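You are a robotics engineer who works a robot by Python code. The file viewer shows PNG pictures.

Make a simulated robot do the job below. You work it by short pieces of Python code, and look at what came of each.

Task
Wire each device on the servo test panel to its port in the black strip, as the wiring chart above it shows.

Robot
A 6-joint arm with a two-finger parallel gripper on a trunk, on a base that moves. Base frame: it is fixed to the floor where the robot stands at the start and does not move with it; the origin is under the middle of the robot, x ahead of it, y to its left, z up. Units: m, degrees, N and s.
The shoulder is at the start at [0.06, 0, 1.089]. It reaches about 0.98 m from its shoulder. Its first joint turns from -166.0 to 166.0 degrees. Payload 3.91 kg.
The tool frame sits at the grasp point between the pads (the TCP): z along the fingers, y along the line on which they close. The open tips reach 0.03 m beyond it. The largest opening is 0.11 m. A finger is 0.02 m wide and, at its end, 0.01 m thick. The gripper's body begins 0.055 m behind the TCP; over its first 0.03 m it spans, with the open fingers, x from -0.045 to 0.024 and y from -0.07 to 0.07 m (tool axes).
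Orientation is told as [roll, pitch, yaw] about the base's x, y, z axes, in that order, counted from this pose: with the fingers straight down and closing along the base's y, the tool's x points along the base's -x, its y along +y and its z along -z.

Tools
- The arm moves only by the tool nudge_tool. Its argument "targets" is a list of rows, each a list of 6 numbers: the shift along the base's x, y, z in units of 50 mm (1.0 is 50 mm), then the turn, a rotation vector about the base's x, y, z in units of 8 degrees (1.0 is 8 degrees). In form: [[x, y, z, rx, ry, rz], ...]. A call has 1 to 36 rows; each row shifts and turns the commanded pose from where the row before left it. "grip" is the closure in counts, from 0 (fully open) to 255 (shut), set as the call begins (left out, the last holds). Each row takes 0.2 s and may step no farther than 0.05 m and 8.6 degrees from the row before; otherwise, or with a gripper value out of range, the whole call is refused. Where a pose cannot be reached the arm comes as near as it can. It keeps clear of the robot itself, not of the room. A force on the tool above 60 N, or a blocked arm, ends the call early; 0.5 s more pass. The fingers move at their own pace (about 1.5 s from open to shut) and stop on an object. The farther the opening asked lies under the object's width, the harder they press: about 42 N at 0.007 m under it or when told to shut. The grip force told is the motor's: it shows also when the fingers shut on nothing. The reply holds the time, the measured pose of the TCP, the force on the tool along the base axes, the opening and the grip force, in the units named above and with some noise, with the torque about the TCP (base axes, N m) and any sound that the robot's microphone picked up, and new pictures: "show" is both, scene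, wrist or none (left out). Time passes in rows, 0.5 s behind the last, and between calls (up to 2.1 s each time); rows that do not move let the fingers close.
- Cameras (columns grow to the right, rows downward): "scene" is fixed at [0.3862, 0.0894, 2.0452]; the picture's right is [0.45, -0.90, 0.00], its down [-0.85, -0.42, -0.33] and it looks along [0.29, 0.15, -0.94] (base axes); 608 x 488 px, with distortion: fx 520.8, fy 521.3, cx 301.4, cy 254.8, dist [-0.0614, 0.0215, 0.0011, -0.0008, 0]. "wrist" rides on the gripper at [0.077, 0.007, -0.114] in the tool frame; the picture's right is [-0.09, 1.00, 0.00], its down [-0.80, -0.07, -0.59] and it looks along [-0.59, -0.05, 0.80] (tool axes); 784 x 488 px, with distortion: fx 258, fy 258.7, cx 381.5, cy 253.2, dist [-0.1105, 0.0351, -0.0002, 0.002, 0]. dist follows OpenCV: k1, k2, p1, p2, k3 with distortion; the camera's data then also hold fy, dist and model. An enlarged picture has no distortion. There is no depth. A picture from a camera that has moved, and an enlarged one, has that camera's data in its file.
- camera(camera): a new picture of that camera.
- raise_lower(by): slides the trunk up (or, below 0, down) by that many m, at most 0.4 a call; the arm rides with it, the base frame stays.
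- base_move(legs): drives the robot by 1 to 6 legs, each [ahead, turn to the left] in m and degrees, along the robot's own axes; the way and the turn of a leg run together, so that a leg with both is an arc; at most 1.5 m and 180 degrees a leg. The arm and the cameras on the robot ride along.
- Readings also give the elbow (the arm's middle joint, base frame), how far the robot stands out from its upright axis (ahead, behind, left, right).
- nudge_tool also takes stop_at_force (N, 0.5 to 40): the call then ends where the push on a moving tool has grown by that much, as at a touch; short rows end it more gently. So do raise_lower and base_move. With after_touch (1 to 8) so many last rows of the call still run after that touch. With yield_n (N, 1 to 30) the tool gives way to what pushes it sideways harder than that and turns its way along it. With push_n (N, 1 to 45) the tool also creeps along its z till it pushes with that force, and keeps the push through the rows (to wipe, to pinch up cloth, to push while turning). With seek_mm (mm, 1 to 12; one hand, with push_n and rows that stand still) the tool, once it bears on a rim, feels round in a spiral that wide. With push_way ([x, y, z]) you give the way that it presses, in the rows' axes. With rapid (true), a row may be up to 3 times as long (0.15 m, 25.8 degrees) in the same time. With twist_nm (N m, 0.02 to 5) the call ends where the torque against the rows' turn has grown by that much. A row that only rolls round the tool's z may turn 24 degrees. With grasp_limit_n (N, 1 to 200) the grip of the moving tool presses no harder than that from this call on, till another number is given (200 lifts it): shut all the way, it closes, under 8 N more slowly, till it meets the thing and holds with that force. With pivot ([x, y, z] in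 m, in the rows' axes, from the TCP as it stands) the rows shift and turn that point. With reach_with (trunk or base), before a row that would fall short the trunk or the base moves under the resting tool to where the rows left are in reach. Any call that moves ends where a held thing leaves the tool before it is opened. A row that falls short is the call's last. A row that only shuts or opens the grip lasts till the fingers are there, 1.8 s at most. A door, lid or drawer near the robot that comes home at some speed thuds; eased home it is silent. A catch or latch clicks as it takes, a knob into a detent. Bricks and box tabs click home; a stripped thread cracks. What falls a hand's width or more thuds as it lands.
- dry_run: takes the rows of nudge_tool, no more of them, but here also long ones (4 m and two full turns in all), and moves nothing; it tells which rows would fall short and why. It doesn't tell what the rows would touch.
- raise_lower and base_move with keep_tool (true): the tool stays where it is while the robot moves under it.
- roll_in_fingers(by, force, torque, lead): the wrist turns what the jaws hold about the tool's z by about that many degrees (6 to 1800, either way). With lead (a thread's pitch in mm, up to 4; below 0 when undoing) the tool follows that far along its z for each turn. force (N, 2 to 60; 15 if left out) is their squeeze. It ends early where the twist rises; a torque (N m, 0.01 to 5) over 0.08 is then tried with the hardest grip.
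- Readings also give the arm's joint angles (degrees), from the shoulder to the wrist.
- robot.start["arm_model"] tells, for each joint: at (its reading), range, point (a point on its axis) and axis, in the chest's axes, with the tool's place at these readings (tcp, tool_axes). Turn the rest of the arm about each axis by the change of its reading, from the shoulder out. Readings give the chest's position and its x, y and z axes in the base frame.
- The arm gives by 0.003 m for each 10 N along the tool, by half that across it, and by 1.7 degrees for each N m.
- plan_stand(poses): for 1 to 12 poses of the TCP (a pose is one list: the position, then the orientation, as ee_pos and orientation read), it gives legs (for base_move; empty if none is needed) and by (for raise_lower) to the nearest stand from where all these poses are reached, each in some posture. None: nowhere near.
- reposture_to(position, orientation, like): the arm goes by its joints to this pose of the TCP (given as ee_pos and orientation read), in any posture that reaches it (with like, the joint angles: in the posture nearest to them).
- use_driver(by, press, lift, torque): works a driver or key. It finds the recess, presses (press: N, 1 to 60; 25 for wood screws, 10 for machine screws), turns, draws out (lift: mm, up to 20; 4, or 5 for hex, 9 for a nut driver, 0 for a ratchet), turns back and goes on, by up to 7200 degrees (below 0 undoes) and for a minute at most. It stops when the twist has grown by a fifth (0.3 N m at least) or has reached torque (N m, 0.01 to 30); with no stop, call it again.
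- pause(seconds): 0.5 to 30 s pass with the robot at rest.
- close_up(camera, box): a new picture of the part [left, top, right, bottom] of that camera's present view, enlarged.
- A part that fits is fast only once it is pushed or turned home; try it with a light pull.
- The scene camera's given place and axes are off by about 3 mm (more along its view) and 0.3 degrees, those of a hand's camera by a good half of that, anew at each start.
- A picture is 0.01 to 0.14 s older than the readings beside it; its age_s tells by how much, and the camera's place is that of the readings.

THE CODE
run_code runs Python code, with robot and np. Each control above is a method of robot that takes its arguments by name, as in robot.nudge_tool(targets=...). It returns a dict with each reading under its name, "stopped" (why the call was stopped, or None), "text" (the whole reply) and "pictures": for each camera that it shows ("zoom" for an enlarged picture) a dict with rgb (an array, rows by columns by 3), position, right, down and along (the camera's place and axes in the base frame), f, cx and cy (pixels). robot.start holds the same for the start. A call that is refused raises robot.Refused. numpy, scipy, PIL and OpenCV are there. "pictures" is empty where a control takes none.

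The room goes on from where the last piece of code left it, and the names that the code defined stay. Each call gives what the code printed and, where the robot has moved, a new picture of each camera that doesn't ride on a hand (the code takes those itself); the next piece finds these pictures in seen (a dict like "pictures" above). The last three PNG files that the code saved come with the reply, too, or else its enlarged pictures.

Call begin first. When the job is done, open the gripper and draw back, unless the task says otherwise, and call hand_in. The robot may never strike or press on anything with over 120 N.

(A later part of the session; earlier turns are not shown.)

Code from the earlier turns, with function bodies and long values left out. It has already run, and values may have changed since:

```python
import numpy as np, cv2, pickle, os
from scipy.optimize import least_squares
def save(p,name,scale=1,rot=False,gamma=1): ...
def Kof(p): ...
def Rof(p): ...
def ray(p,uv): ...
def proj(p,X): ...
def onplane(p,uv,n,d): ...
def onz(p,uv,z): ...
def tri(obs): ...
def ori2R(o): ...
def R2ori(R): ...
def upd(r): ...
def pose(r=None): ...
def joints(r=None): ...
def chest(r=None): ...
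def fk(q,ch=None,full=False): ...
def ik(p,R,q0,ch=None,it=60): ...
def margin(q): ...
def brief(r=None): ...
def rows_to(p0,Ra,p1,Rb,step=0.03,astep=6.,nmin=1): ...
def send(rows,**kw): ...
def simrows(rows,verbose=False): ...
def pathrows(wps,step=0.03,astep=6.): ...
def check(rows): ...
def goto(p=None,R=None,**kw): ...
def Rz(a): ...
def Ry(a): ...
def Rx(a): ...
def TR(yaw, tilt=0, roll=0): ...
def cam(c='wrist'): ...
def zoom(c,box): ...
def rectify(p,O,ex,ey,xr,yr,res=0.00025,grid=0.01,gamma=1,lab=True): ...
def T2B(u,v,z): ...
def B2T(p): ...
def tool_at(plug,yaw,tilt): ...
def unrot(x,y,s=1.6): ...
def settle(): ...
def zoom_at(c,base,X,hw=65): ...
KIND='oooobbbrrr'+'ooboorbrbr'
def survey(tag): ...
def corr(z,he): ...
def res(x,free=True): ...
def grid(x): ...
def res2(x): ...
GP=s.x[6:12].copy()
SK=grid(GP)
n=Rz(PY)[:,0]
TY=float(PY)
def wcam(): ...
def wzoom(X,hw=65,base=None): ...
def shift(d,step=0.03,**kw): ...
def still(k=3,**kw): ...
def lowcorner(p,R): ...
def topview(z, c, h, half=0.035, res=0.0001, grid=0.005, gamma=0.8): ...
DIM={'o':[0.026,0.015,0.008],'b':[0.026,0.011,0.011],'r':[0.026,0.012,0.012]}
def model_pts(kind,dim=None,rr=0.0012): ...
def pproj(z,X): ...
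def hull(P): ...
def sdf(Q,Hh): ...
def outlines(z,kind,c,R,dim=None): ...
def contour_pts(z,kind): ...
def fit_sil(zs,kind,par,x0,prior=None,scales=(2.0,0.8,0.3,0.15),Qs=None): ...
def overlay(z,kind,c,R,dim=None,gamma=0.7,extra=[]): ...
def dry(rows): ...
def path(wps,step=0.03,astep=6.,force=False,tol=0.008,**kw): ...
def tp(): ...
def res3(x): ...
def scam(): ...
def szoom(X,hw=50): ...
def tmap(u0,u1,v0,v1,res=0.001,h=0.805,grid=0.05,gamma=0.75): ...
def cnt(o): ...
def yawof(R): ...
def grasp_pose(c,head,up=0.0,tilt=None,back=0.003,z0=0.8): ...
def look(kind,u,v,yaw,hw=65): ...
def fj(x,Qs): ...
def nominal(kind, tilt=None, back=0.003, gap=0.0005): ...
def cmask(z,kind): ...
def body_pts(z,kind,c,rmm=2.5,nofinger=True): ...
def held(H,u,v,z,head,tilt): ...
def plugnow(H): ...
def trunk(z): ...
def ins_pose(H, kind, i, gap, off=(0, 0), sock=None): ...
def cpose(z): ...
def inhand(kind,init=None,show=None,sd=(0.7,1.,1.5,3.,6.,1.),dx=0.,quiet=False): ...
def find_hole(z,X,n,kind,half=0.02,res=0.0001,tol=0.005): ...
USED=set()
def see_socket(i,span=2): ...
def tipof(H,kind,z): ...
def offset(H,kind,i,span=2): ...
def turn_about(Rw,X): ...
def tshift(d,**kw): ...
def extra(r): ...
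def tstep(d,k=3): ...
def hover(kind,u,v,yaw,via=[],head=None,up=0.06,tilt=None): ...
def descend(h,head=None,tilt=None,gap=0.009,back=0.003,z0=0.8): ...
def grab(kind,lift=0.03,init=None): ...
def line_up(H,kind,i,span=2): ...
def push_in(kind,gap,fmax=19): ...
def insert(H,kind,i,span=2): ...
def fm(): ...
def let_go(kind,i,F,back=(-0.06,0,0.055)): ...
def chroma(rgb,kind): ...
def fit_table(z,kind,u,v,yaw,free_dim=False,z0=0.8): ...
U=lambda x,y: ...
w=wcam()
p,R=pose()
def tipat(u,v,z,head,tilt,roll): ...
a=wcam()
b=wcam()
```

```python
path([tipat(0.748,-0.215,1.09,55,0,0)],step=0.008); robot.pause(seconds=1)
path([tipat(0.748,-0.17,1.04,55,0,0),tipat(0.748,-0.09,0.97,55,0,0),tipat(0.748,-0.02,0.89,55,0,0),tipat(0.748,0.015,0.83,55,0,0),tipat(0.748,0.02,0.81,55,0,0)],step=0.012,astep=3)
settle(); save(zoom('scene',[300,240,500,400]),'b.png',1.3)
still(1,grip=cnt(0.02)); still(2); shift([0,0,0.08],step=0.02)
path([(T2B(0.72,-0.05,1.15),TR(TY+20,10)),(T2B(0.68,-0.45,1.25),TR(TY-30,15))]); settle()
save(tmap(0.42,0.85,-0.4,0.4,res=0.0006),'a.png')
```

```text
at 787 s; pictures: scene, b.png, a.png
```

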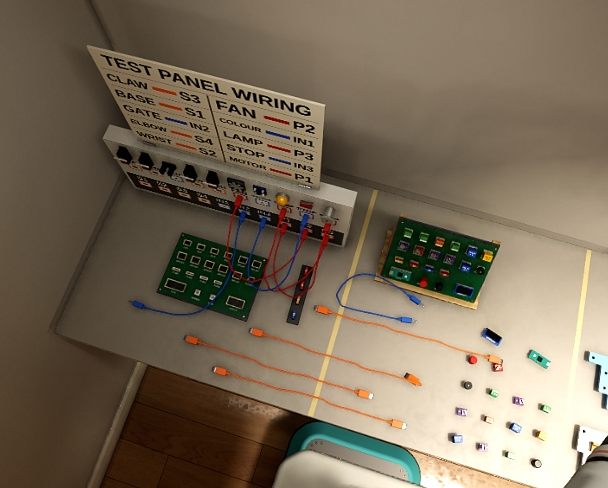

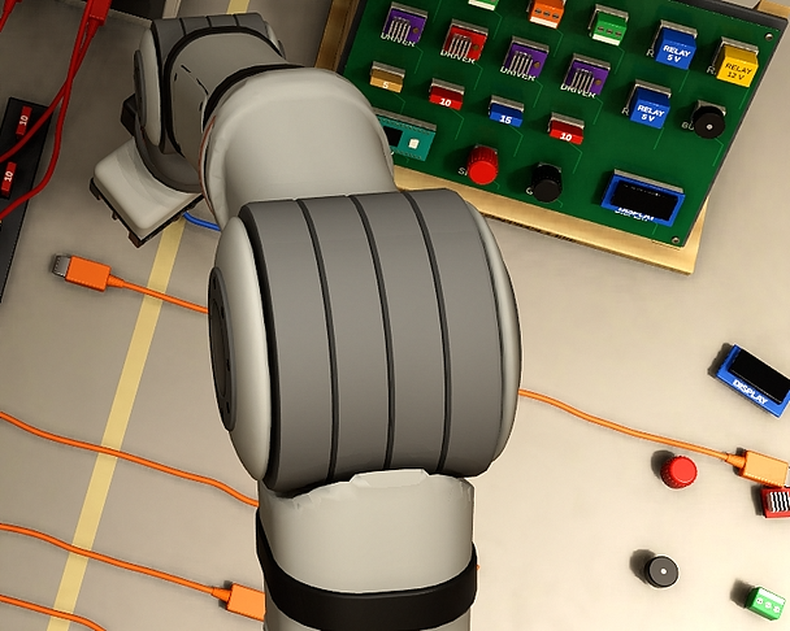

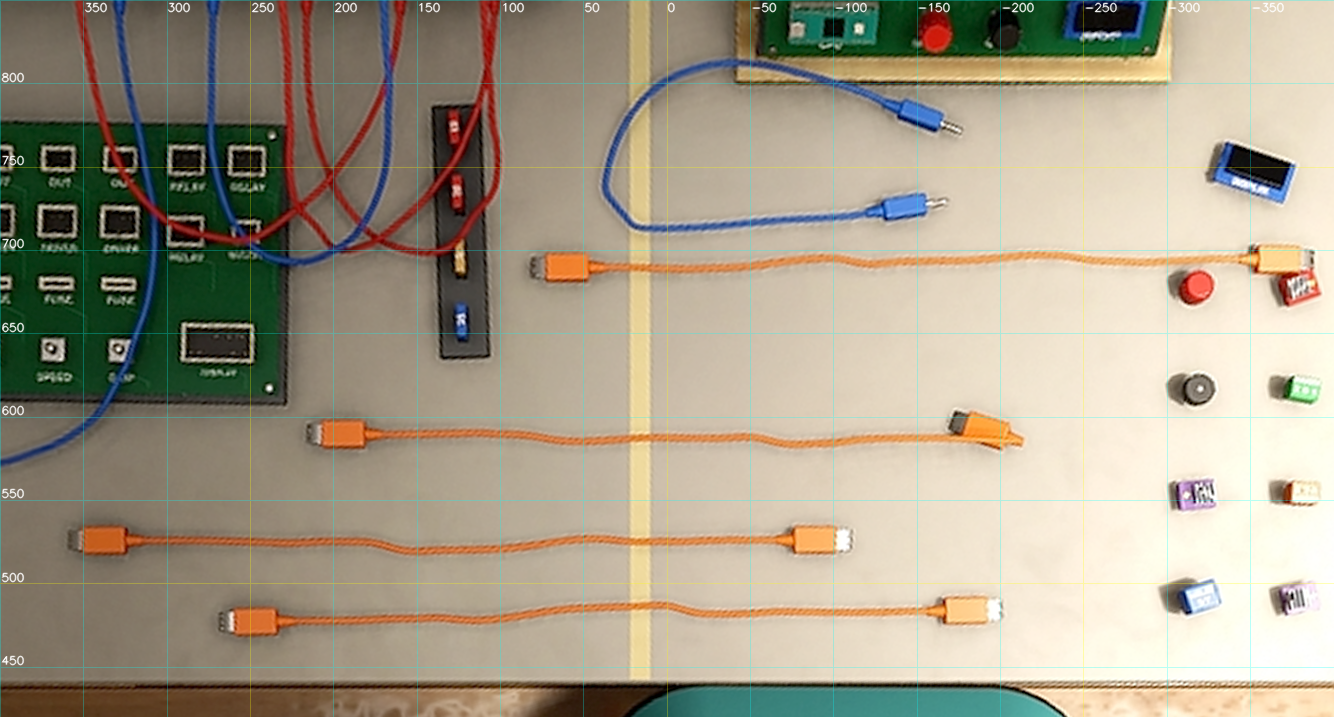

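```python
path([(T2B(0.68,-0.17,1.33),TR(TY,20))])
r=upd(robot.base_move(legs=[[-0.122,0],[0,-90],[-0.365,0],[0,90]])); print(r['stopped'],r['robot x, y, heading'],B2T(np.r_[r['robot x, y, heading'][:2],0]))
path([(T2B(0.60,0.22,1.2),TR(TY,28))]); trunk(0.85); path([(T2B(0.66,0.3,1.1),TR(TY,35))]); trunk(0.75)
path([(T2B(0.73,0.45,1.02),TR(TY,45))],grip=0); settle(); brief()
save(wcam(),'a.png',1.4,rot=True,gamma=0.8)
```

```text
None [0.0492, 0.1998, 9.4] [0.0827 0.1884 0.    ]
t 813.4 p [0.6402, 0.5675, 1.0183] o [-0.4, -45.1, 10.1] F [0.6, -0.1, 0.3] T [0.0, -0.01, -0.03] open 0.11 0.1 q [-31.5  15.   74.7 -27.2  53.   40. ] STOP: None
   | mean force: [-0.13, -0.05, 0.09]
at 813 s; pictures: scene, a.png
```

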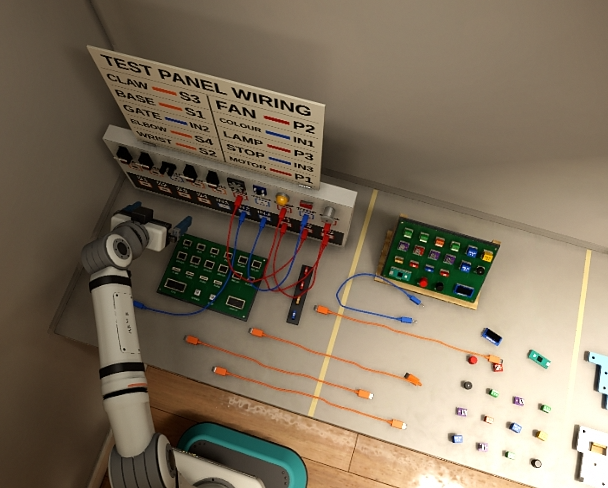

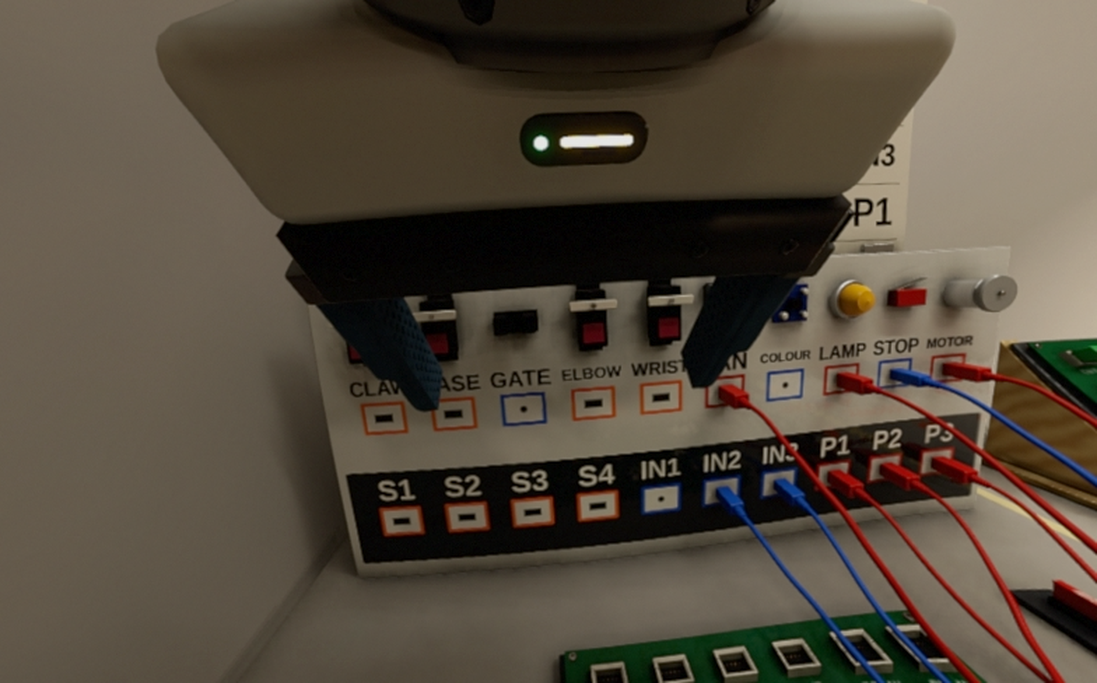

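```python
OB2=[]
def resurvey(tag):
    settle(); base=cam()
    for i in range(20):
        if i in USED: continue
        uv=proj(base,SK[i])
        if not(20<uv[0]<764 and 15<uv[1]<310): continue
        z=wzoom(SK[i],base=base); b=find_hole(z,SK[i],n,KIND[i],tol=0.012,half=0.025)
        if b is not None: OB2.append((tag,i,{k:v for k,v in z.items() if k!='rgb'},proj(z,b[1])))
resurvey(0)
path([(T2B(0.75,0.50,0.97),TR(TY,50))]); resurvey(1)
path([(T2B(0.75,0.42,1.0),TR(TY+15,50))]); resurvey(2)
path([(T2B(0.73,0.46,1.0),TR(TY-15,45))]); resurvey(3)
def res4(x):
    X=grid(np.r_[x[:4],GP[4:]]); V=x[4:].reshape(-1,6); out=[]
    for tag,i,z,uv in OB2:
        z2=corr(z,V[tag]); c=(X[i]-z2['position'])@Rof(z2)
        out+=list((np.array([c[0]/c[2]*z['f']+z['cx'],c[1]/c[2]*z['f']+z['cy']])-uv)/z['f']*c[2]*1000/0.08)
    return np.r_[out,(V/np.array([.0006]*3+[.001]*3)).ravel()]
s=least_squares(res4,np.r_[GP[:4],np.zeros(24)],loss='soft_l1',f_scale=2,x_scale=0.001)
print(len(OB2),np.sqrt((s.fun[:2*len(OB2)]**2).mean())*0.08,B2T(s.x[:3]-GP[:3])*1000,np.degrees(s.x[3]-GP[3]))
save(wcam(),'a.png',0.8,rot=True)
```

```text
40 0.03189182175315664 [ 0.3441  0.3412 -0.5431] 0.025799285217016518
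at 819 s; pictures: scene, a.png
```

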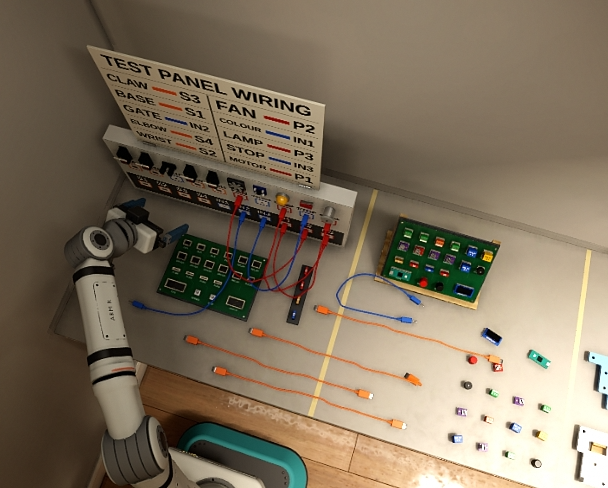

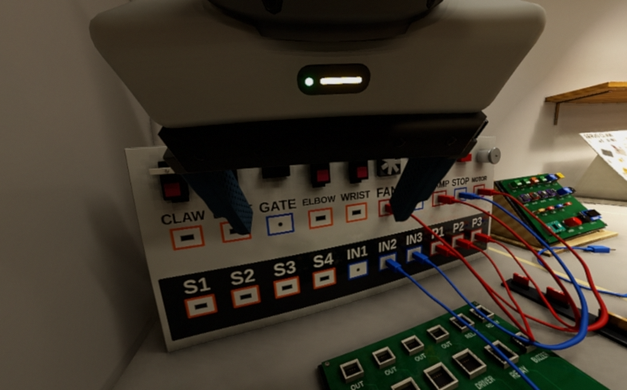

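```python
SD=(0.5,0.6,1.5,0.8,6,0.3)
def nominal(kind,tilt=None,back=0.003,gap=0.0005):
    p,R=grasp_pose(np.zeros(3),-TY,gap,tilt,back,z0=0)
    return R.T@(np.array([0,0.00015,DIM[kind][2]/2+0.0008])-p),R.T
SDO=(0.5,0.1,1.2,0.8,4,0.2)
def grab(kind,lift=0.03,init=None):
    still(1,grip=255); r=still(3)
    print('open',r['opening'],'F',r['mean force'])
    shift([0,0,lift],step=0.01)
    return inhand(kind,init,sd=SDO)
h=hover('o',0.526,0.340,90,via=[(T2B(0.64,0.40,1.04),TR(TY+30,50)),(T2B(0.55,0.34,0.98),TR(TY+85,50))]); brief()
descend(h); H,im=grab('o'); save(np.hstack([h['im'],im]),'a.png')
```

```text
plug [0.526  0.3398 0.8045] yaw 90.7 175 0.139
t 824.3 p [0.4623, 0.4047, 0.886] o [0.1, -50.2, 99.7] F [0.2, 0.2, -0.1] T [0.01, 0.0, 0.04] open 0.0323 0.1 q [   3.    -0.9  117.2   52.1   76.1 -112.7] STOP: None
   | mean force: [-0.07, -0.09, 0.3]
touch at 0.7995 F [-0.06, 0.01, 0.64]
open 0.0146 F [-0.08, 0.21, -0.07]
in hand: d(mm) [-0.02 -0.08 -0.3 ] rpy [-0.5  0.2  0. ] inl 80/98 0.042 open 0.0146 41.7
at 833 s; pictures: scene, a.png
```

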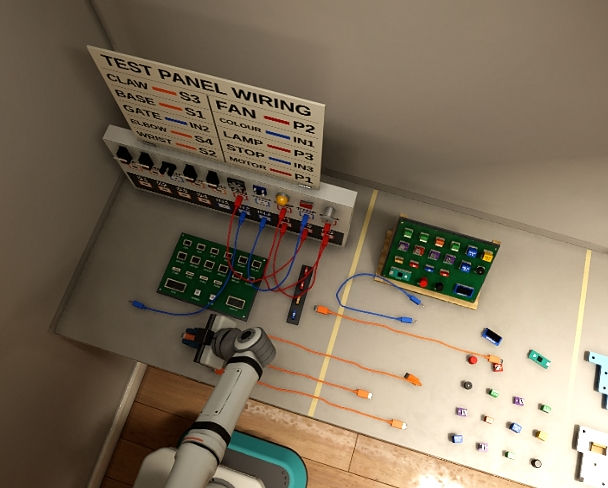

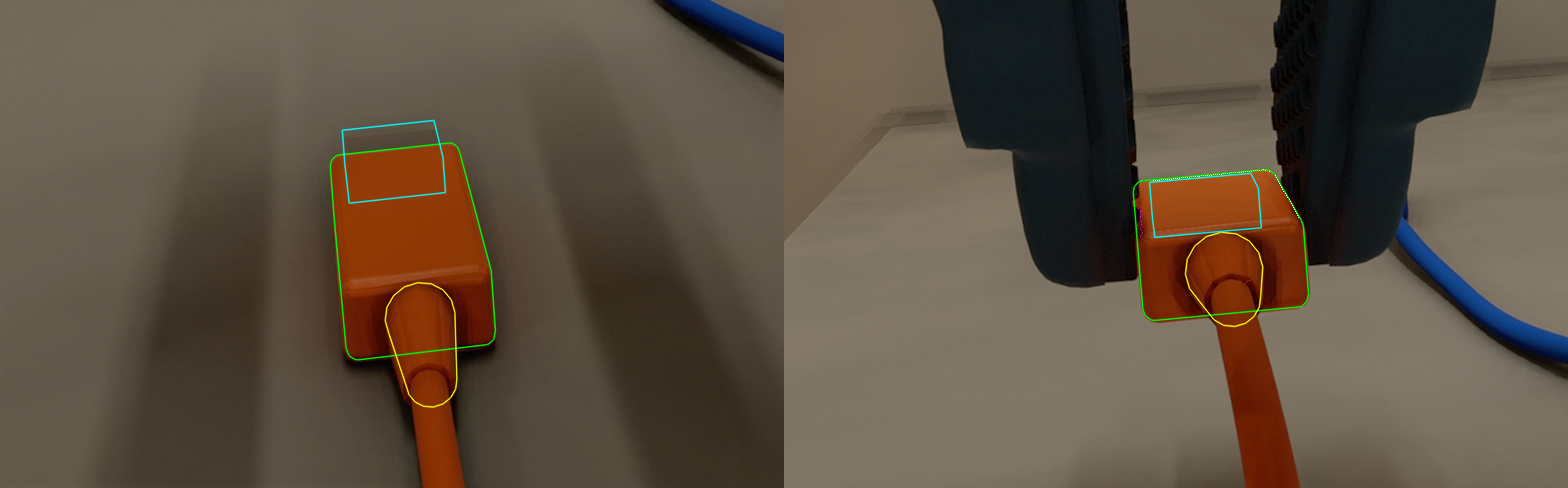

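```python
def chroma(rgb,kind):
    a=cv2.GaussianBlur(np.asarray(rgb).astype('float32'),(0,0),0.8);R,G,B=a[...,0],a[...,1],a[...,2]
    if kind=='b': return (B-R+0.1*G)*((B-G)>0.34*B)*(B-R>0.38*B)
    c=R-G-0.12*R
    if kind=='o': return c*(R-B>0.45*R)*(R-G>0.25*R)
    return c*(G-B<0.2*R)*(R-G>0.27*R)
H0,im0=inhand('o',sd=SDO); H=H0
path([held(H,0.526,0.38,0.92,90,50),held(H,0.528,0.56,1.10,85,52)],step=0.014,astep=4)
a=tmap(0.42,0.9,0.1,0.7,res=0.001)
path([held(H,0.65,0.48,1.04,40,50),held(H,0.76,0.43,0.93,5,50),ins_pose(H,'o',3,0.03,(0,-0.002))],step=0.015,astep=4)
H,im=inhand('o',sd=SDO); save(np.hstack([im0,im]),'b.png'); save(np.hstack([a,tmap(0.42,0.9,0.1,0.7,res=0.001)]),'a.png')
```

```text
in hand: d(mm) [-0.98 -0.05 -0.21] rpy [-0.4 -0.3  0.3] inl 208/223 0.105 open 0.0146 42.1
in hand: d(mm) [-1.04 -0.11 -0.29] rpy [-0.4 -0.3  0.4] inl 195/220 0.112 open 0.0146 41.7
at 846 s; pictures: scene, b.png, a.png
```

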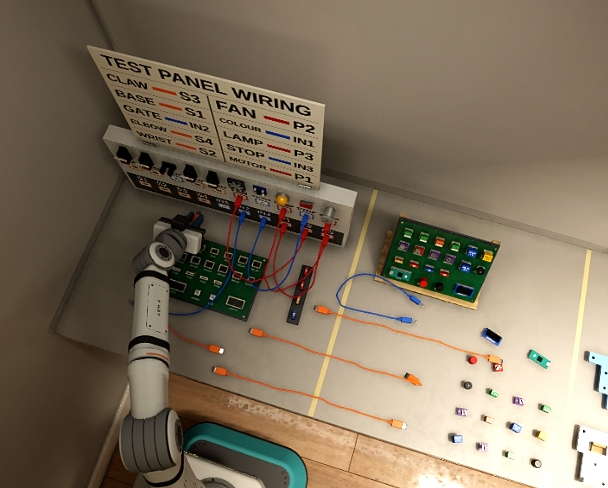

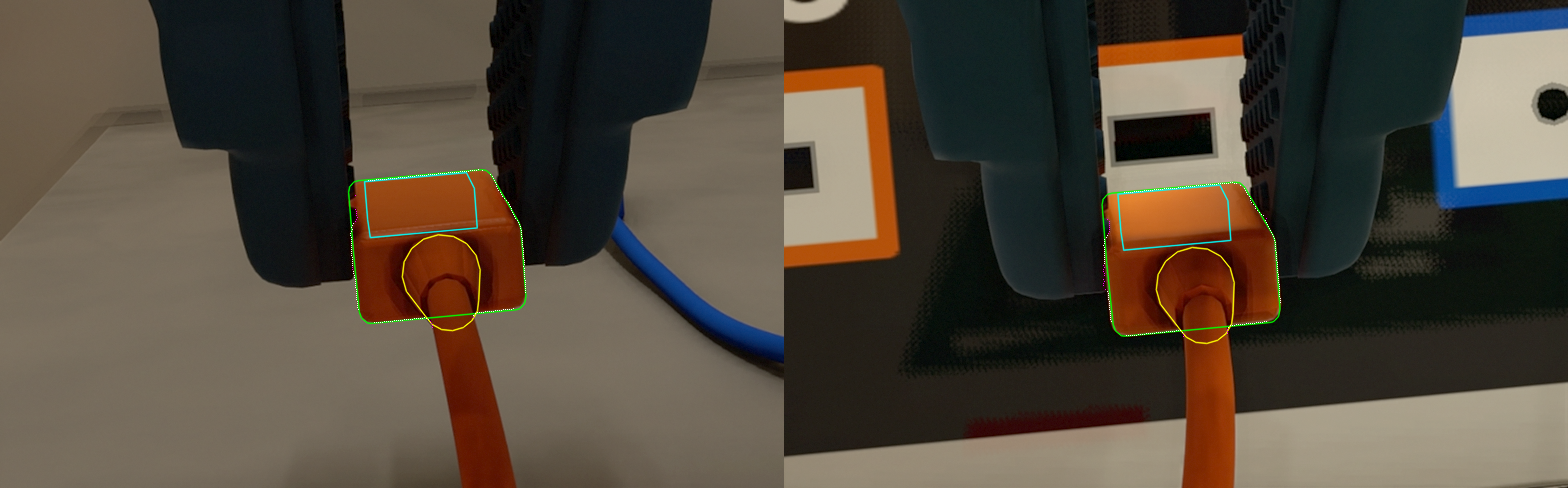

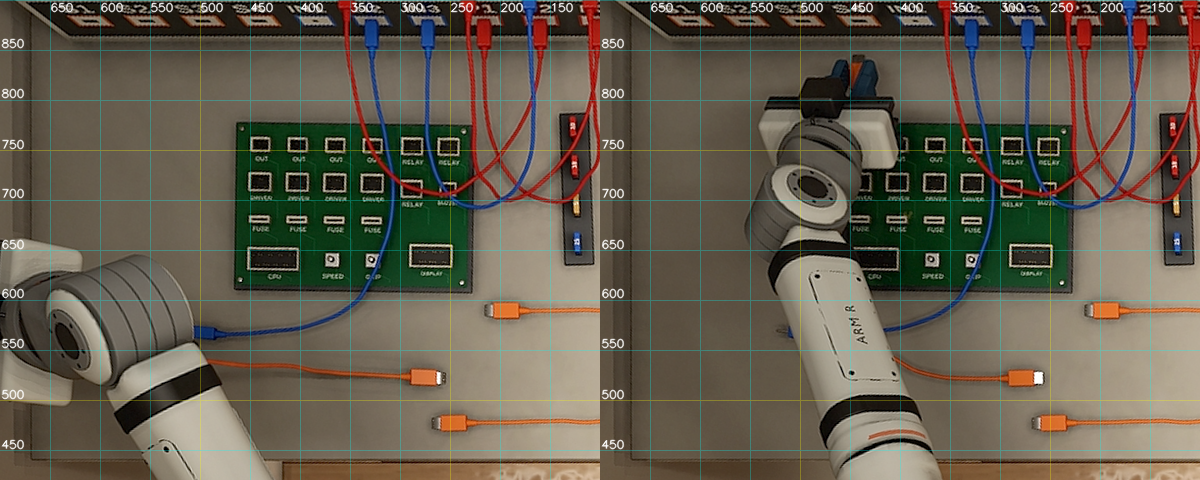

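```python
a=insert(H,'o',3,span=2); save(a,'a.png')
```

```text
socket - tip (mm) [29.22 -1.03  3.25] plug rpy [-0.   0.4  0.4] [(3, [0.79, -0.71]), (2, [0.82, -0.71]), (4, [0.79, -0.77])]
socket - tip (mm) [12.77  0.58  0.72] plug rpy [ 0.2 -0.2 -0. ] [(2, [1.62, -0.47]), (4, [1.05, -0.57]), (1, [1.85, -0.46])]
socket - tip (mm) [ 2.73 -0.15 -0.06] plug rpy [ 0.2 -0.2 -0. ] [(2, [-0.2, -0.61]), (4, [0.07, -0.59]), (1, [-0.25, -0.55])]
['heard: snap']
1:-0.1 3:0.9 5:2.6 7:5.0 9:7.6 11:9.2 13:8.0 15:12.0* 17:17.5 | F [-17.5  -1.5  -3.4] est depth 11.2 snap True
pull [ 1.6  0.9 -2.2]
at 868 s; pictures: scene, a.png
```

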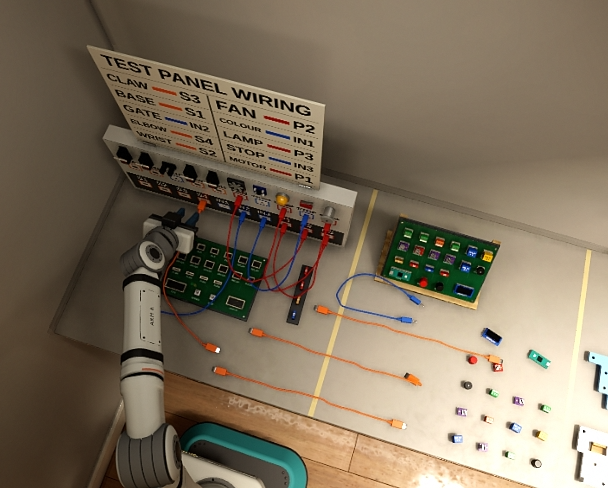

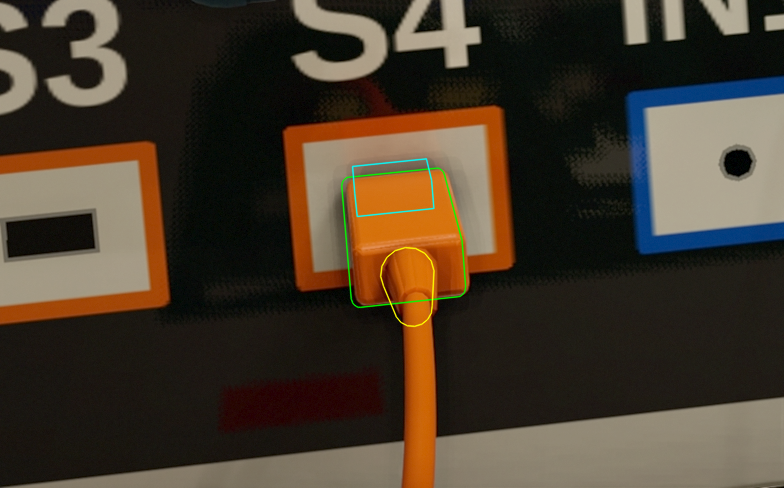

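```python
h=hover('o',0.476,0.247,90,via=[(T2B(0.66,0.40,1.02),TR(TY+30,50)),(T2B(0.52,0.28,0.98),TR(TY+85,50))]); brief()
descend(h); H,im0=grab('o')
path([held(H,0.48,0.29,0.92,90,50),held(H,0.487,0.50,1.06,90,50),held(H,0.49,0.585,1.16,85,54)],step=0.014,astep=4)
a=tmap(0.42,0.9,0.1,0.7,res=0.001)
path([held(H,0.63,0.53,1.07,45,50),held(H,0.76,0.485,0.93,5,50),ins_pose(H,'o',2,0.03,(0,-0.002))],step=0.015,astep=4)
H,im=inhand('o',sd=SDO); save(np.hstack([im0,im]),'b.png'); save(np.hstack([a,tmap(0.42,0.9,0.1,0.7,res=0.001)]),'a.png')
```

```text
plug [0.4761 0.2472 0.8045] yaw 91.1 183 0.101
t 872.7 p [0.4282, 0.3049, 0.8856] o [-0.2, -50.0, 99.8] F [0.2, -1.0, -1.1] T [-0.02, 0.02, 0.06] open 0.0316 0.0 q [  19.    -5.3  121.7   46.4   86.7 -122.3] STOP: None
   | mean force: [-0.05, 0.24, -0.22]
touch at 0.7988 F [0.18, 0.23, 0.64]
open 0.0146 F [-0.03, 0.04, 0.13]
in hand: d(mm) [-0.67 -0.    0.04] rpy [ 0.5 -0.4  0.3] inl 208/228 0.087 open 0.0146 41.6
in hand: d(mm) [-0.68 -0.04 -0.11] rpy [ 0.4 -0.3  0.3] inl 206/220 0.091 open 0.0146 41.8
at 896 s; pictures: scene, b.png, a.png
```

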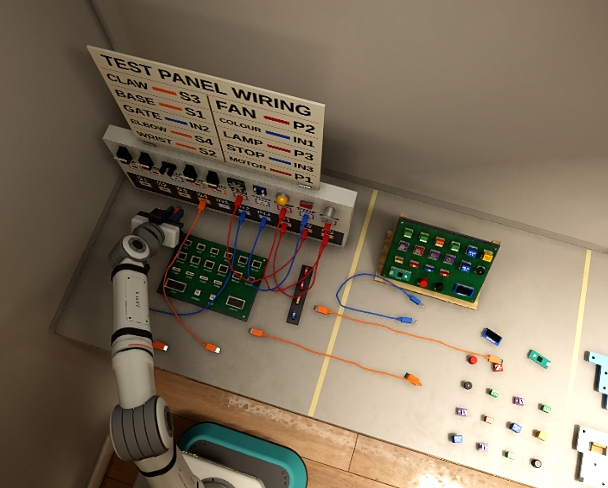

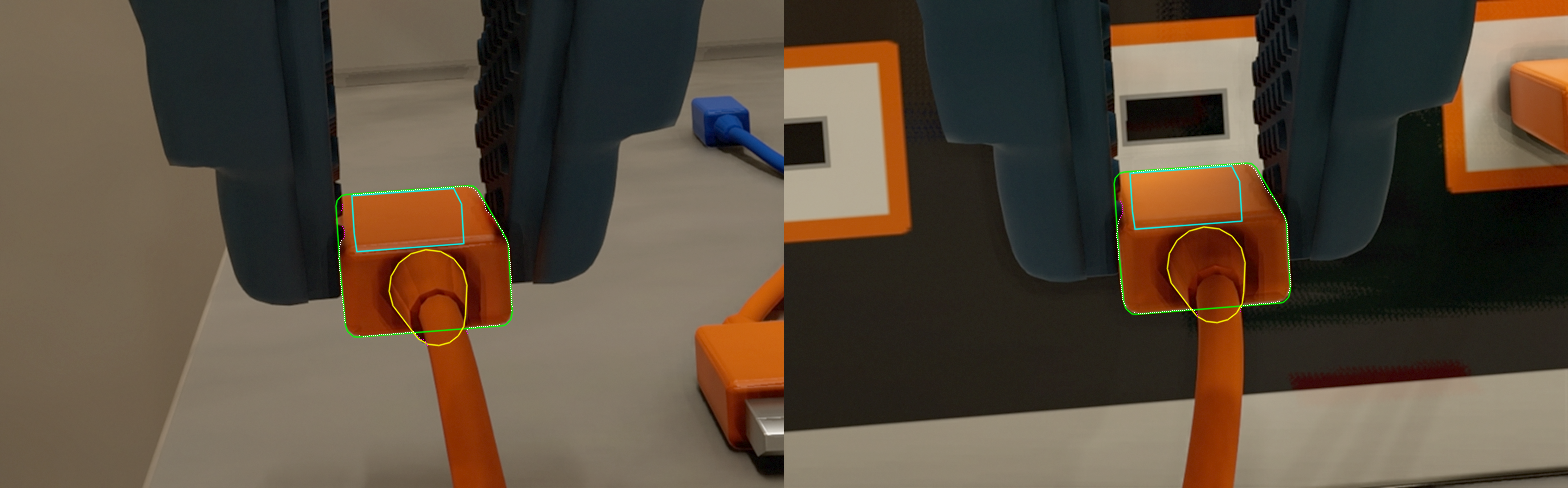

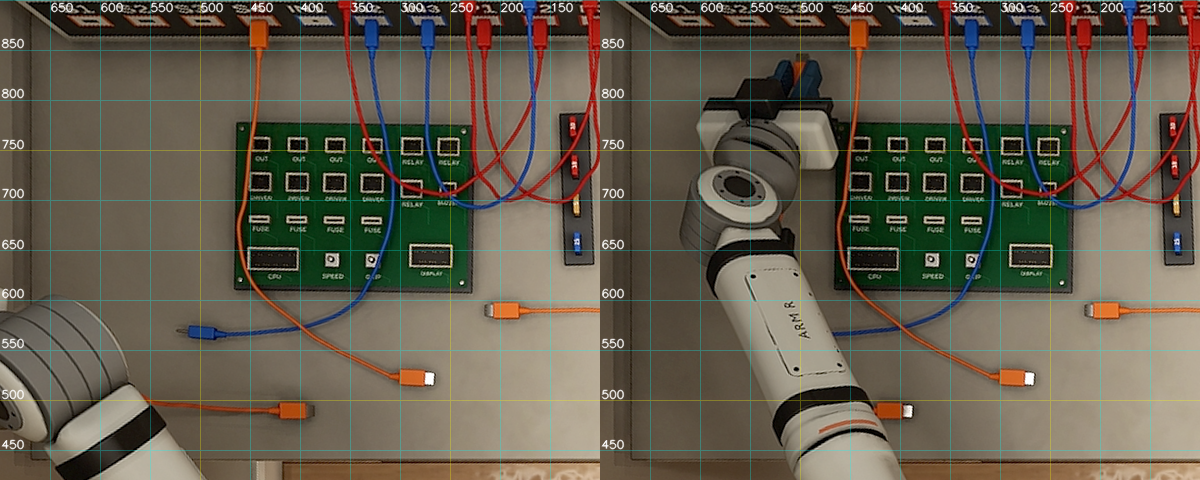

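```python
a=insert(H,'o',2,span=2)
h=hover('b',0.726,-0.142,-82,via=[(T2B(0.68,0.40,1.06),TR(TY,50)),(T2B(0.66,0.10,1.08),TR(TY-40,50)),(T2B(0.71,-0.10,1.0),TR(TY-80,50))]); brief()
save(np.hstack([a,h['im']]),'a.png'); save(tmap(0.42,0.9,0.1,0.7,res=0.0007),'b.png')
```

```text
socket - tip (mm) [28.69 -1.14  4.09] plug rpy [-0.  -0.2  0.2] [(2, [-1.09, 0.92]), (1, [-0.95, 0.94]), (0, [-0.77, 0.89])]
socket - tip (mm) [12.09  0.69 -0.2 ] plug rpy [-0.  -0.1 -0.4] [(1, [-1.05, -0.11]), (0, [-1.22, -0.19]), (4, [-0.67, -0.1])]
socket - tip (mm) [ 3.25 -0.42  0.25] plug rpy [ 0.1  0.  -0.2] [(1, [0.4, -0.21]), (0, [0.5, -0.14]), (4, [0.37, -0.5])]
['heard: snap']
1:-0.2 3:2.5 5:4.6 7:6.6 9:8.8 11:7.8* 13:8.4 15:12.5 17:17.8 | F [-17.8  -0.3  -3.6] est depth 11.1 snap True
pull [ 3.6  1.4 -1.4]
plug [ 0.726  -0.1447  0.805 ] yaw -82.1 173 0.177
t 926.3 p [0.7323, 0.0033, 0.8863] o [-0.1, -50.2, -72.3] F [0.0, -0.2, -0.8] T [-0.02, 0.02, -0.02] open 0.0278 0.1 q [ 14.9  26.3  80.6 -53.4  61.5  88.8] STOP: None
   | mean force: [0.16, 0.13, 0.11]
at 926 s; pictures: scene, a.png, b.png
```

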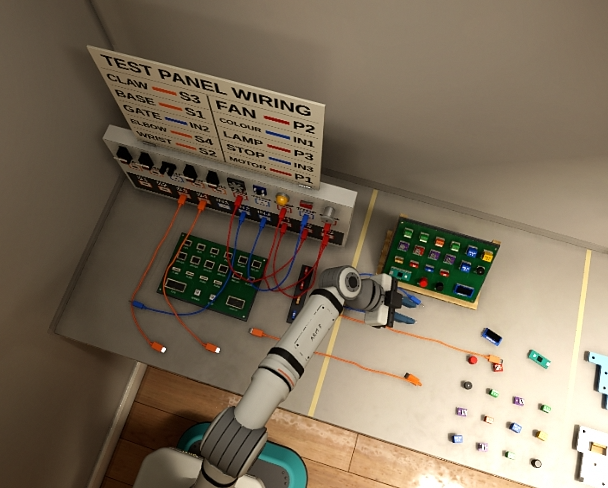

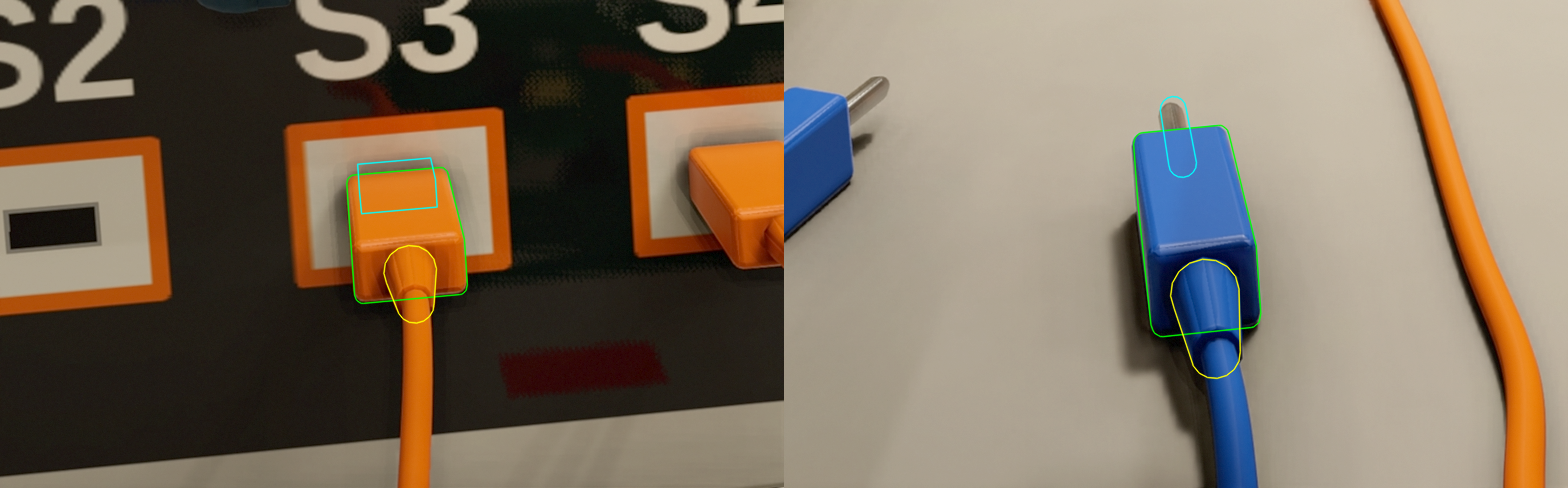

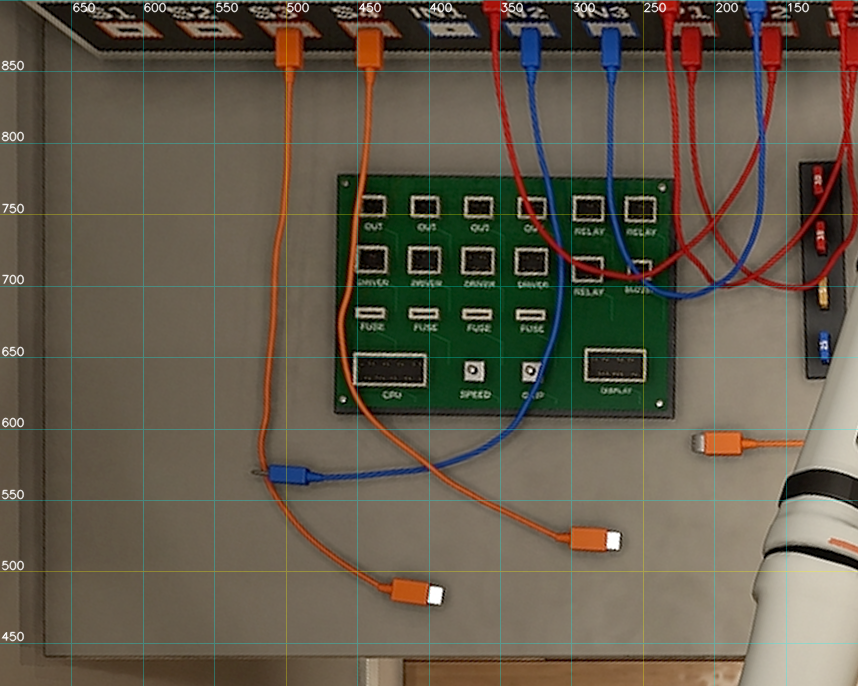

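```python
DB=[0.026,0.012,0.010]; DBs=[0.026,0.010,0.012]
def choose(kind,h,opts):
    ct=B2T(h['c']); res_=[]
    for d in opts:
        DIM[kind]=d; c,R,_,ni,rms=fit_table(h['z'],kind,ct[0],ct[1],h['yaw']); res_.append((ni,c,R,d)); print(d,ni,rms,B2T(c))
    ni,c,R,d=max(res_,key=lambda a:a[0]); DIM[kind]=d; h['c']=c; h['yaw']=h['yaw']+((yawof(R)-h['yaw']+180)%360-180); h['im']=overlay(h['z'],kind,c,R)
choose('b',h,[DB,DBs])
descend(h,gap=0.011); H,im=grab('b'); save(np.hstack([h['im'],im]),'a.png')
```

```text
[0.026, 0.012, 0.01] 173 0.1765358279444304 [ 0.726  -0.1447  0.805 ]
[0.026, 0.01, 0.012] 112 0.15915997991286554 [ 0.7257 -0.1409  0.806 ]
touch at 0.7998 F [-0.03, -0.28, 1.23]
open 0.0105 F [-0.14, 0.17, 0.31]
in hand: d(mm) [ 0.15 -0.04  0.58] rpy [-0.3 -3.8 -0. ] inl 47/70 0.083 open 0.0105 41.9
at 935 s; pictures: scene, a.png
```

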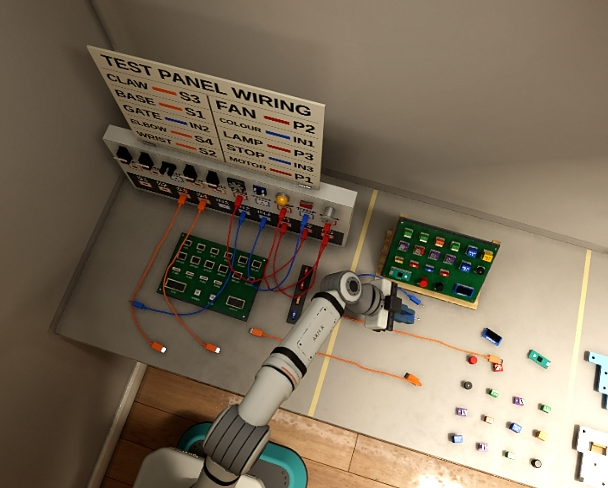

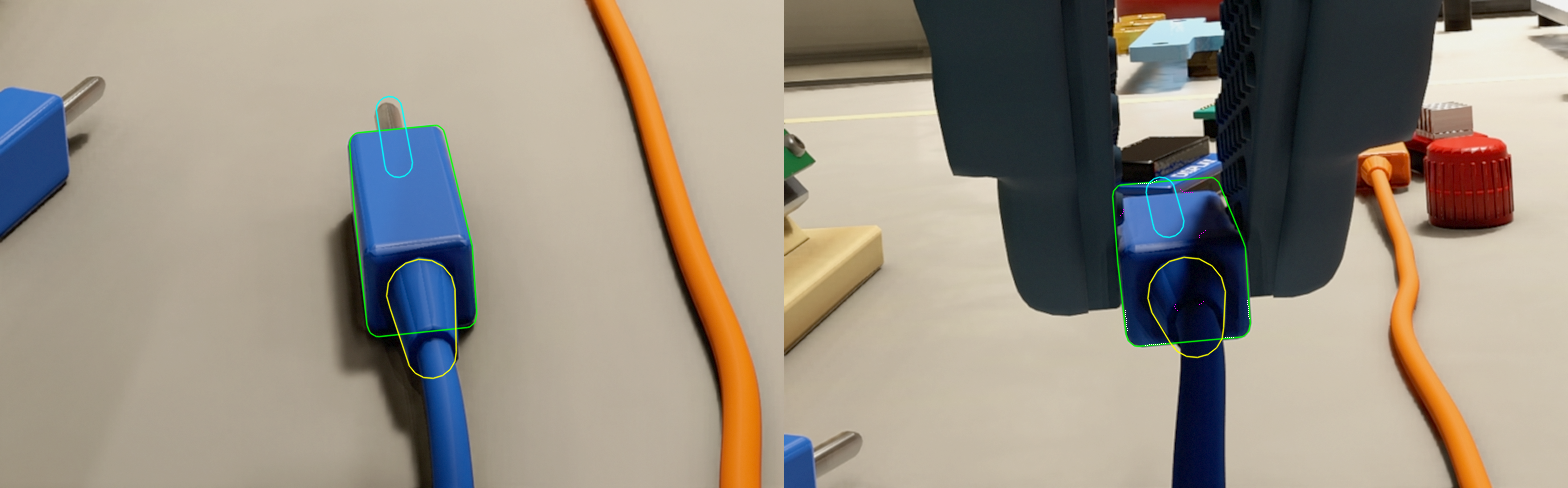

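```python
H=nominal('b')
path([held(H,0.73,-0.10,0.95,-80,50),held(H,0.745,-0.10,1.10,-60,55)],step=0.012,astep=4); print(fm())
trunk(0.85)
path([held(H,0.765,-0.16,1.22,-45,68),held(H,0.76,-0.16,1.31,-40,75)],step=0.01,astep=4); robot.pause(seconds=2)
a=zoom('scene',[320,220,520,380])
path([held(H,0.68,0.02,1.31,10,60),held(H,0.58,0.17,1.30,70,50),held(H,0.545,0.20,1.29,90,50)],step=0.014,astep=3); robot.pause(seconds=4); brief()
b=zoom('scene',[170,260,370,420]); save(np.hstack([a['rgb'],b['rgb']]),'a.png',gamma=0.8)
```

```text
[-0.3  0.2  0.2]
[[ 24.3  14.4  57.8 -20.8  35.5  20.    0. ]
 [ 24.7  13.1  59.1 -15.5  35.4  14.5   0. ]
 [ 25.1  11.9  60.2 -10.3  35.7   9.1   0. ]
 [ 25.5  10.8  61.1  -5.1  36.3   3.7   0. ]
 [ 25.9   9.8  61.9  -0.1  37.3  -1.5   0. ]
 [ 26.3   8.9  62.5   4.7  38.5  -6.4   0. ]
 [ 26.8   8.1  63.    9.1  40.1 -11.    0. ]
 [ 27.2   7.4  63.3  13.2  41.8 -15.3   0. ]
 [ 27.6   6.8  63.5  16.9  43.8 -19.1   0. ]
 [ 28.    6.3  63.6  20.3  46.  -22.6   0. ]
 [ 28.4   5.8  63.6  23.3  48.3 -25.8   0. ]
 [ 28.8   5.5  63.5  26.1  50.8 -28.7   0. ]
 [ 29.1   5.2  63.4  28.6  53.3 -31.2   0. ]
 [ 29.5   4.9  63.1  30.9  55.9 -33.5   0. ]
 [ 29.7   4.8  62.8  32.9  58.6 -35.6   0. ]
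 [ 30.    4.7  62.4  34.8  61.3 -37.5   0. ]
 [ 30.2   4.6  61.9  36.6  64.  -39.2   0. ]
 [ 30.3   4.7  61.4  38.1  66.7 -40.7   0. ]
 [ 30.7   4.7  61.2  39.9  68.9 -43.    0. ]
 [ 30.9   4.7  60.9  41.5  71.2 -45.2   0. ]
 [ 31.1   4.8  60.6  42.9  73.5 -47.3   0. ]
 [ 31.3   5.   60.2  44.3  75.8 -49.2   0. ]
 [ 31.4   5.2  59.8  45.5  78.1 -51.    0. ]
 [ 31.5   5.4  59.3  46.6  80.5 -52.7   0. ]
 [ 31.5   5.7  58.7  47.7  82.8 -54.3   0. ]
 [ 31.4   6.   58.2  48.6  85.1 -55.8   0. ]
 [ 31.3   6.3  57.5  49.5  87.4 -57.2   0. ]
 [ 31.1   6.6  56.9  50.3  89.7 -58.5   0. ]
 [ 30.9   7.   56.2  51.   92.  -59.8   0. ]
 [ 30.6   7.4  55.5  51.7  94.2 -61.    0. ]
 [ 30.3   7.8  54.8  52.3  96.4 -62.1   0. ]
 [ 29.9   8.2  54.1  52.9  98.6 -63.2   0. ]
 [ 29.4   8.6  53.3  53.4 100.8 -64.2   0. ]
 [ 28.9   9.   52.5  53.9 102.9 -65.1   0. ]
 [ 28.3   9.5  51.7  54.4 105.  -66.    0. ]
 [ 27.7  10.   50.9  54.8 107.1 -66.9   0. ]
 [ 27.   10.4  50.1  55.2 109.1 -67.7   0. ]
 [ 26.3  10.9  49.3  55.6 111.2 -68.5   0. ]
 [ 25.5  11.3  48.5  55.9 113.1 -69.2   0. ]
 [ 25.1  11.6  48.4  56.6 114.8 -70.7   0. ]
 [ 24.6  11.8  48.3  57.2 116.4 -72.1   0. ]
 [ 24.1  12.1  48.3  57.7 118.1 -73.5   0. ]
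 [ 23.6  12.3  48.2  58.1 119.7 -74.9   0. ]
 [ 23.   12.5  48.2  58.6 121.3 -76.3   0. ]
 [ 22.3  12.7  48.2  58.9 122.8 -77.6   0. ]
 [ 21.7  12.9  48.2  59.2 124.4 -79.    0. ]]
Traceback (most recent call last):
  File "code88", line 6, in <module>
    path([held(H,0.68,0.02,1.31,10,60),held(H,0.58,0.17,1.30,70,50),held(H,0.545,0.20,1.29,90,50)],step=0.014,astep=3); robot.pause(seconds=4); brief()
    ~~~~^^^^^^^^^^^^^^^^^^^^^^^^^^^^^^^^^^^^^^^^^^^^^^^^^^^^^^^^^^^^^^^^^^^^^^^^^^^^^^^^^^^^^^^^^^^^^^^^^^^^^^^^^^^^^^
RuntimeError: path infeasible [132.5113  88.6373  46.1682 104.7865  -9.3768  92.9805] 2.324430760242622e-06 5.471935159164481
at 950 s; pictures: scene, 1604_zoom.png
```

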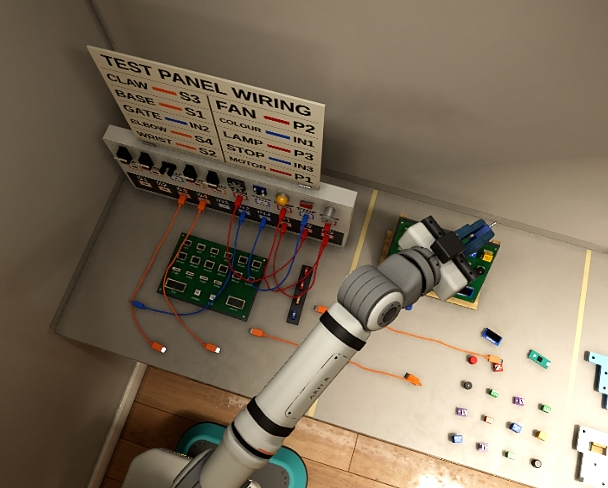

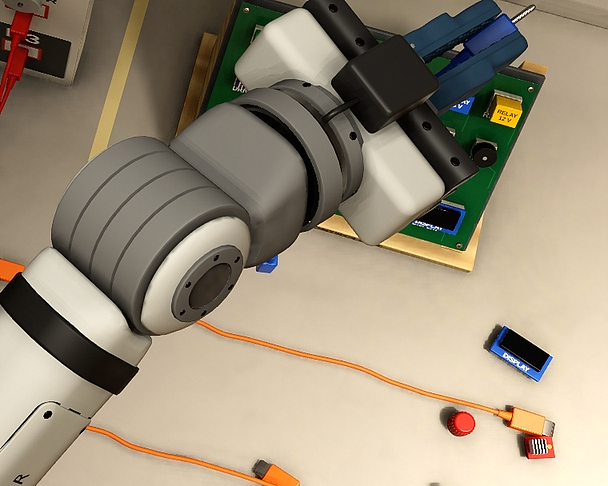

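```python
path([held(H,0.68,-0.06,1.31,0,65),held(H,0.562,0.03,1.28,50,55)],step=0.014,astep=3); robot.pause(seconds=3)
path([held(H,0.560,0.07,1.23,55,54),held(H,0.558,0.22,1.14,65,52),held(H,0.555,0.40,1.10,75,52),held(H,0.555,0.485,1.10,75,52)],step=0.012,astep=3)
a=tmap(0.42,0.9,0.0,0.6,res=0.001)
trunk(0.75)
path([held(H,0.66,0.42,1.04,35,50),held(H,0.76,0.38,0.93,5,50),ins_pose(H,'b',4,0.03,(0,-0.002))],step=0.015,astep=4)
H,im=inhand('b',sd=SDO); save(im,'b.png'); save(np.hstack([a,tmap(0.42,0.9,0.0,0.6,res=0.001)]),'a.png'); save(wcam(),'c.png',1.3,rot=True)
```

```text
in hand: d(mm) [ 0.03 -0.12 -0.36] rpy [-0.3  0.5 -0.1] inl 125/137 0.103 open 0.0105 42.0
at 979 s; pictures: scene, b.png, a.png, c.png
```

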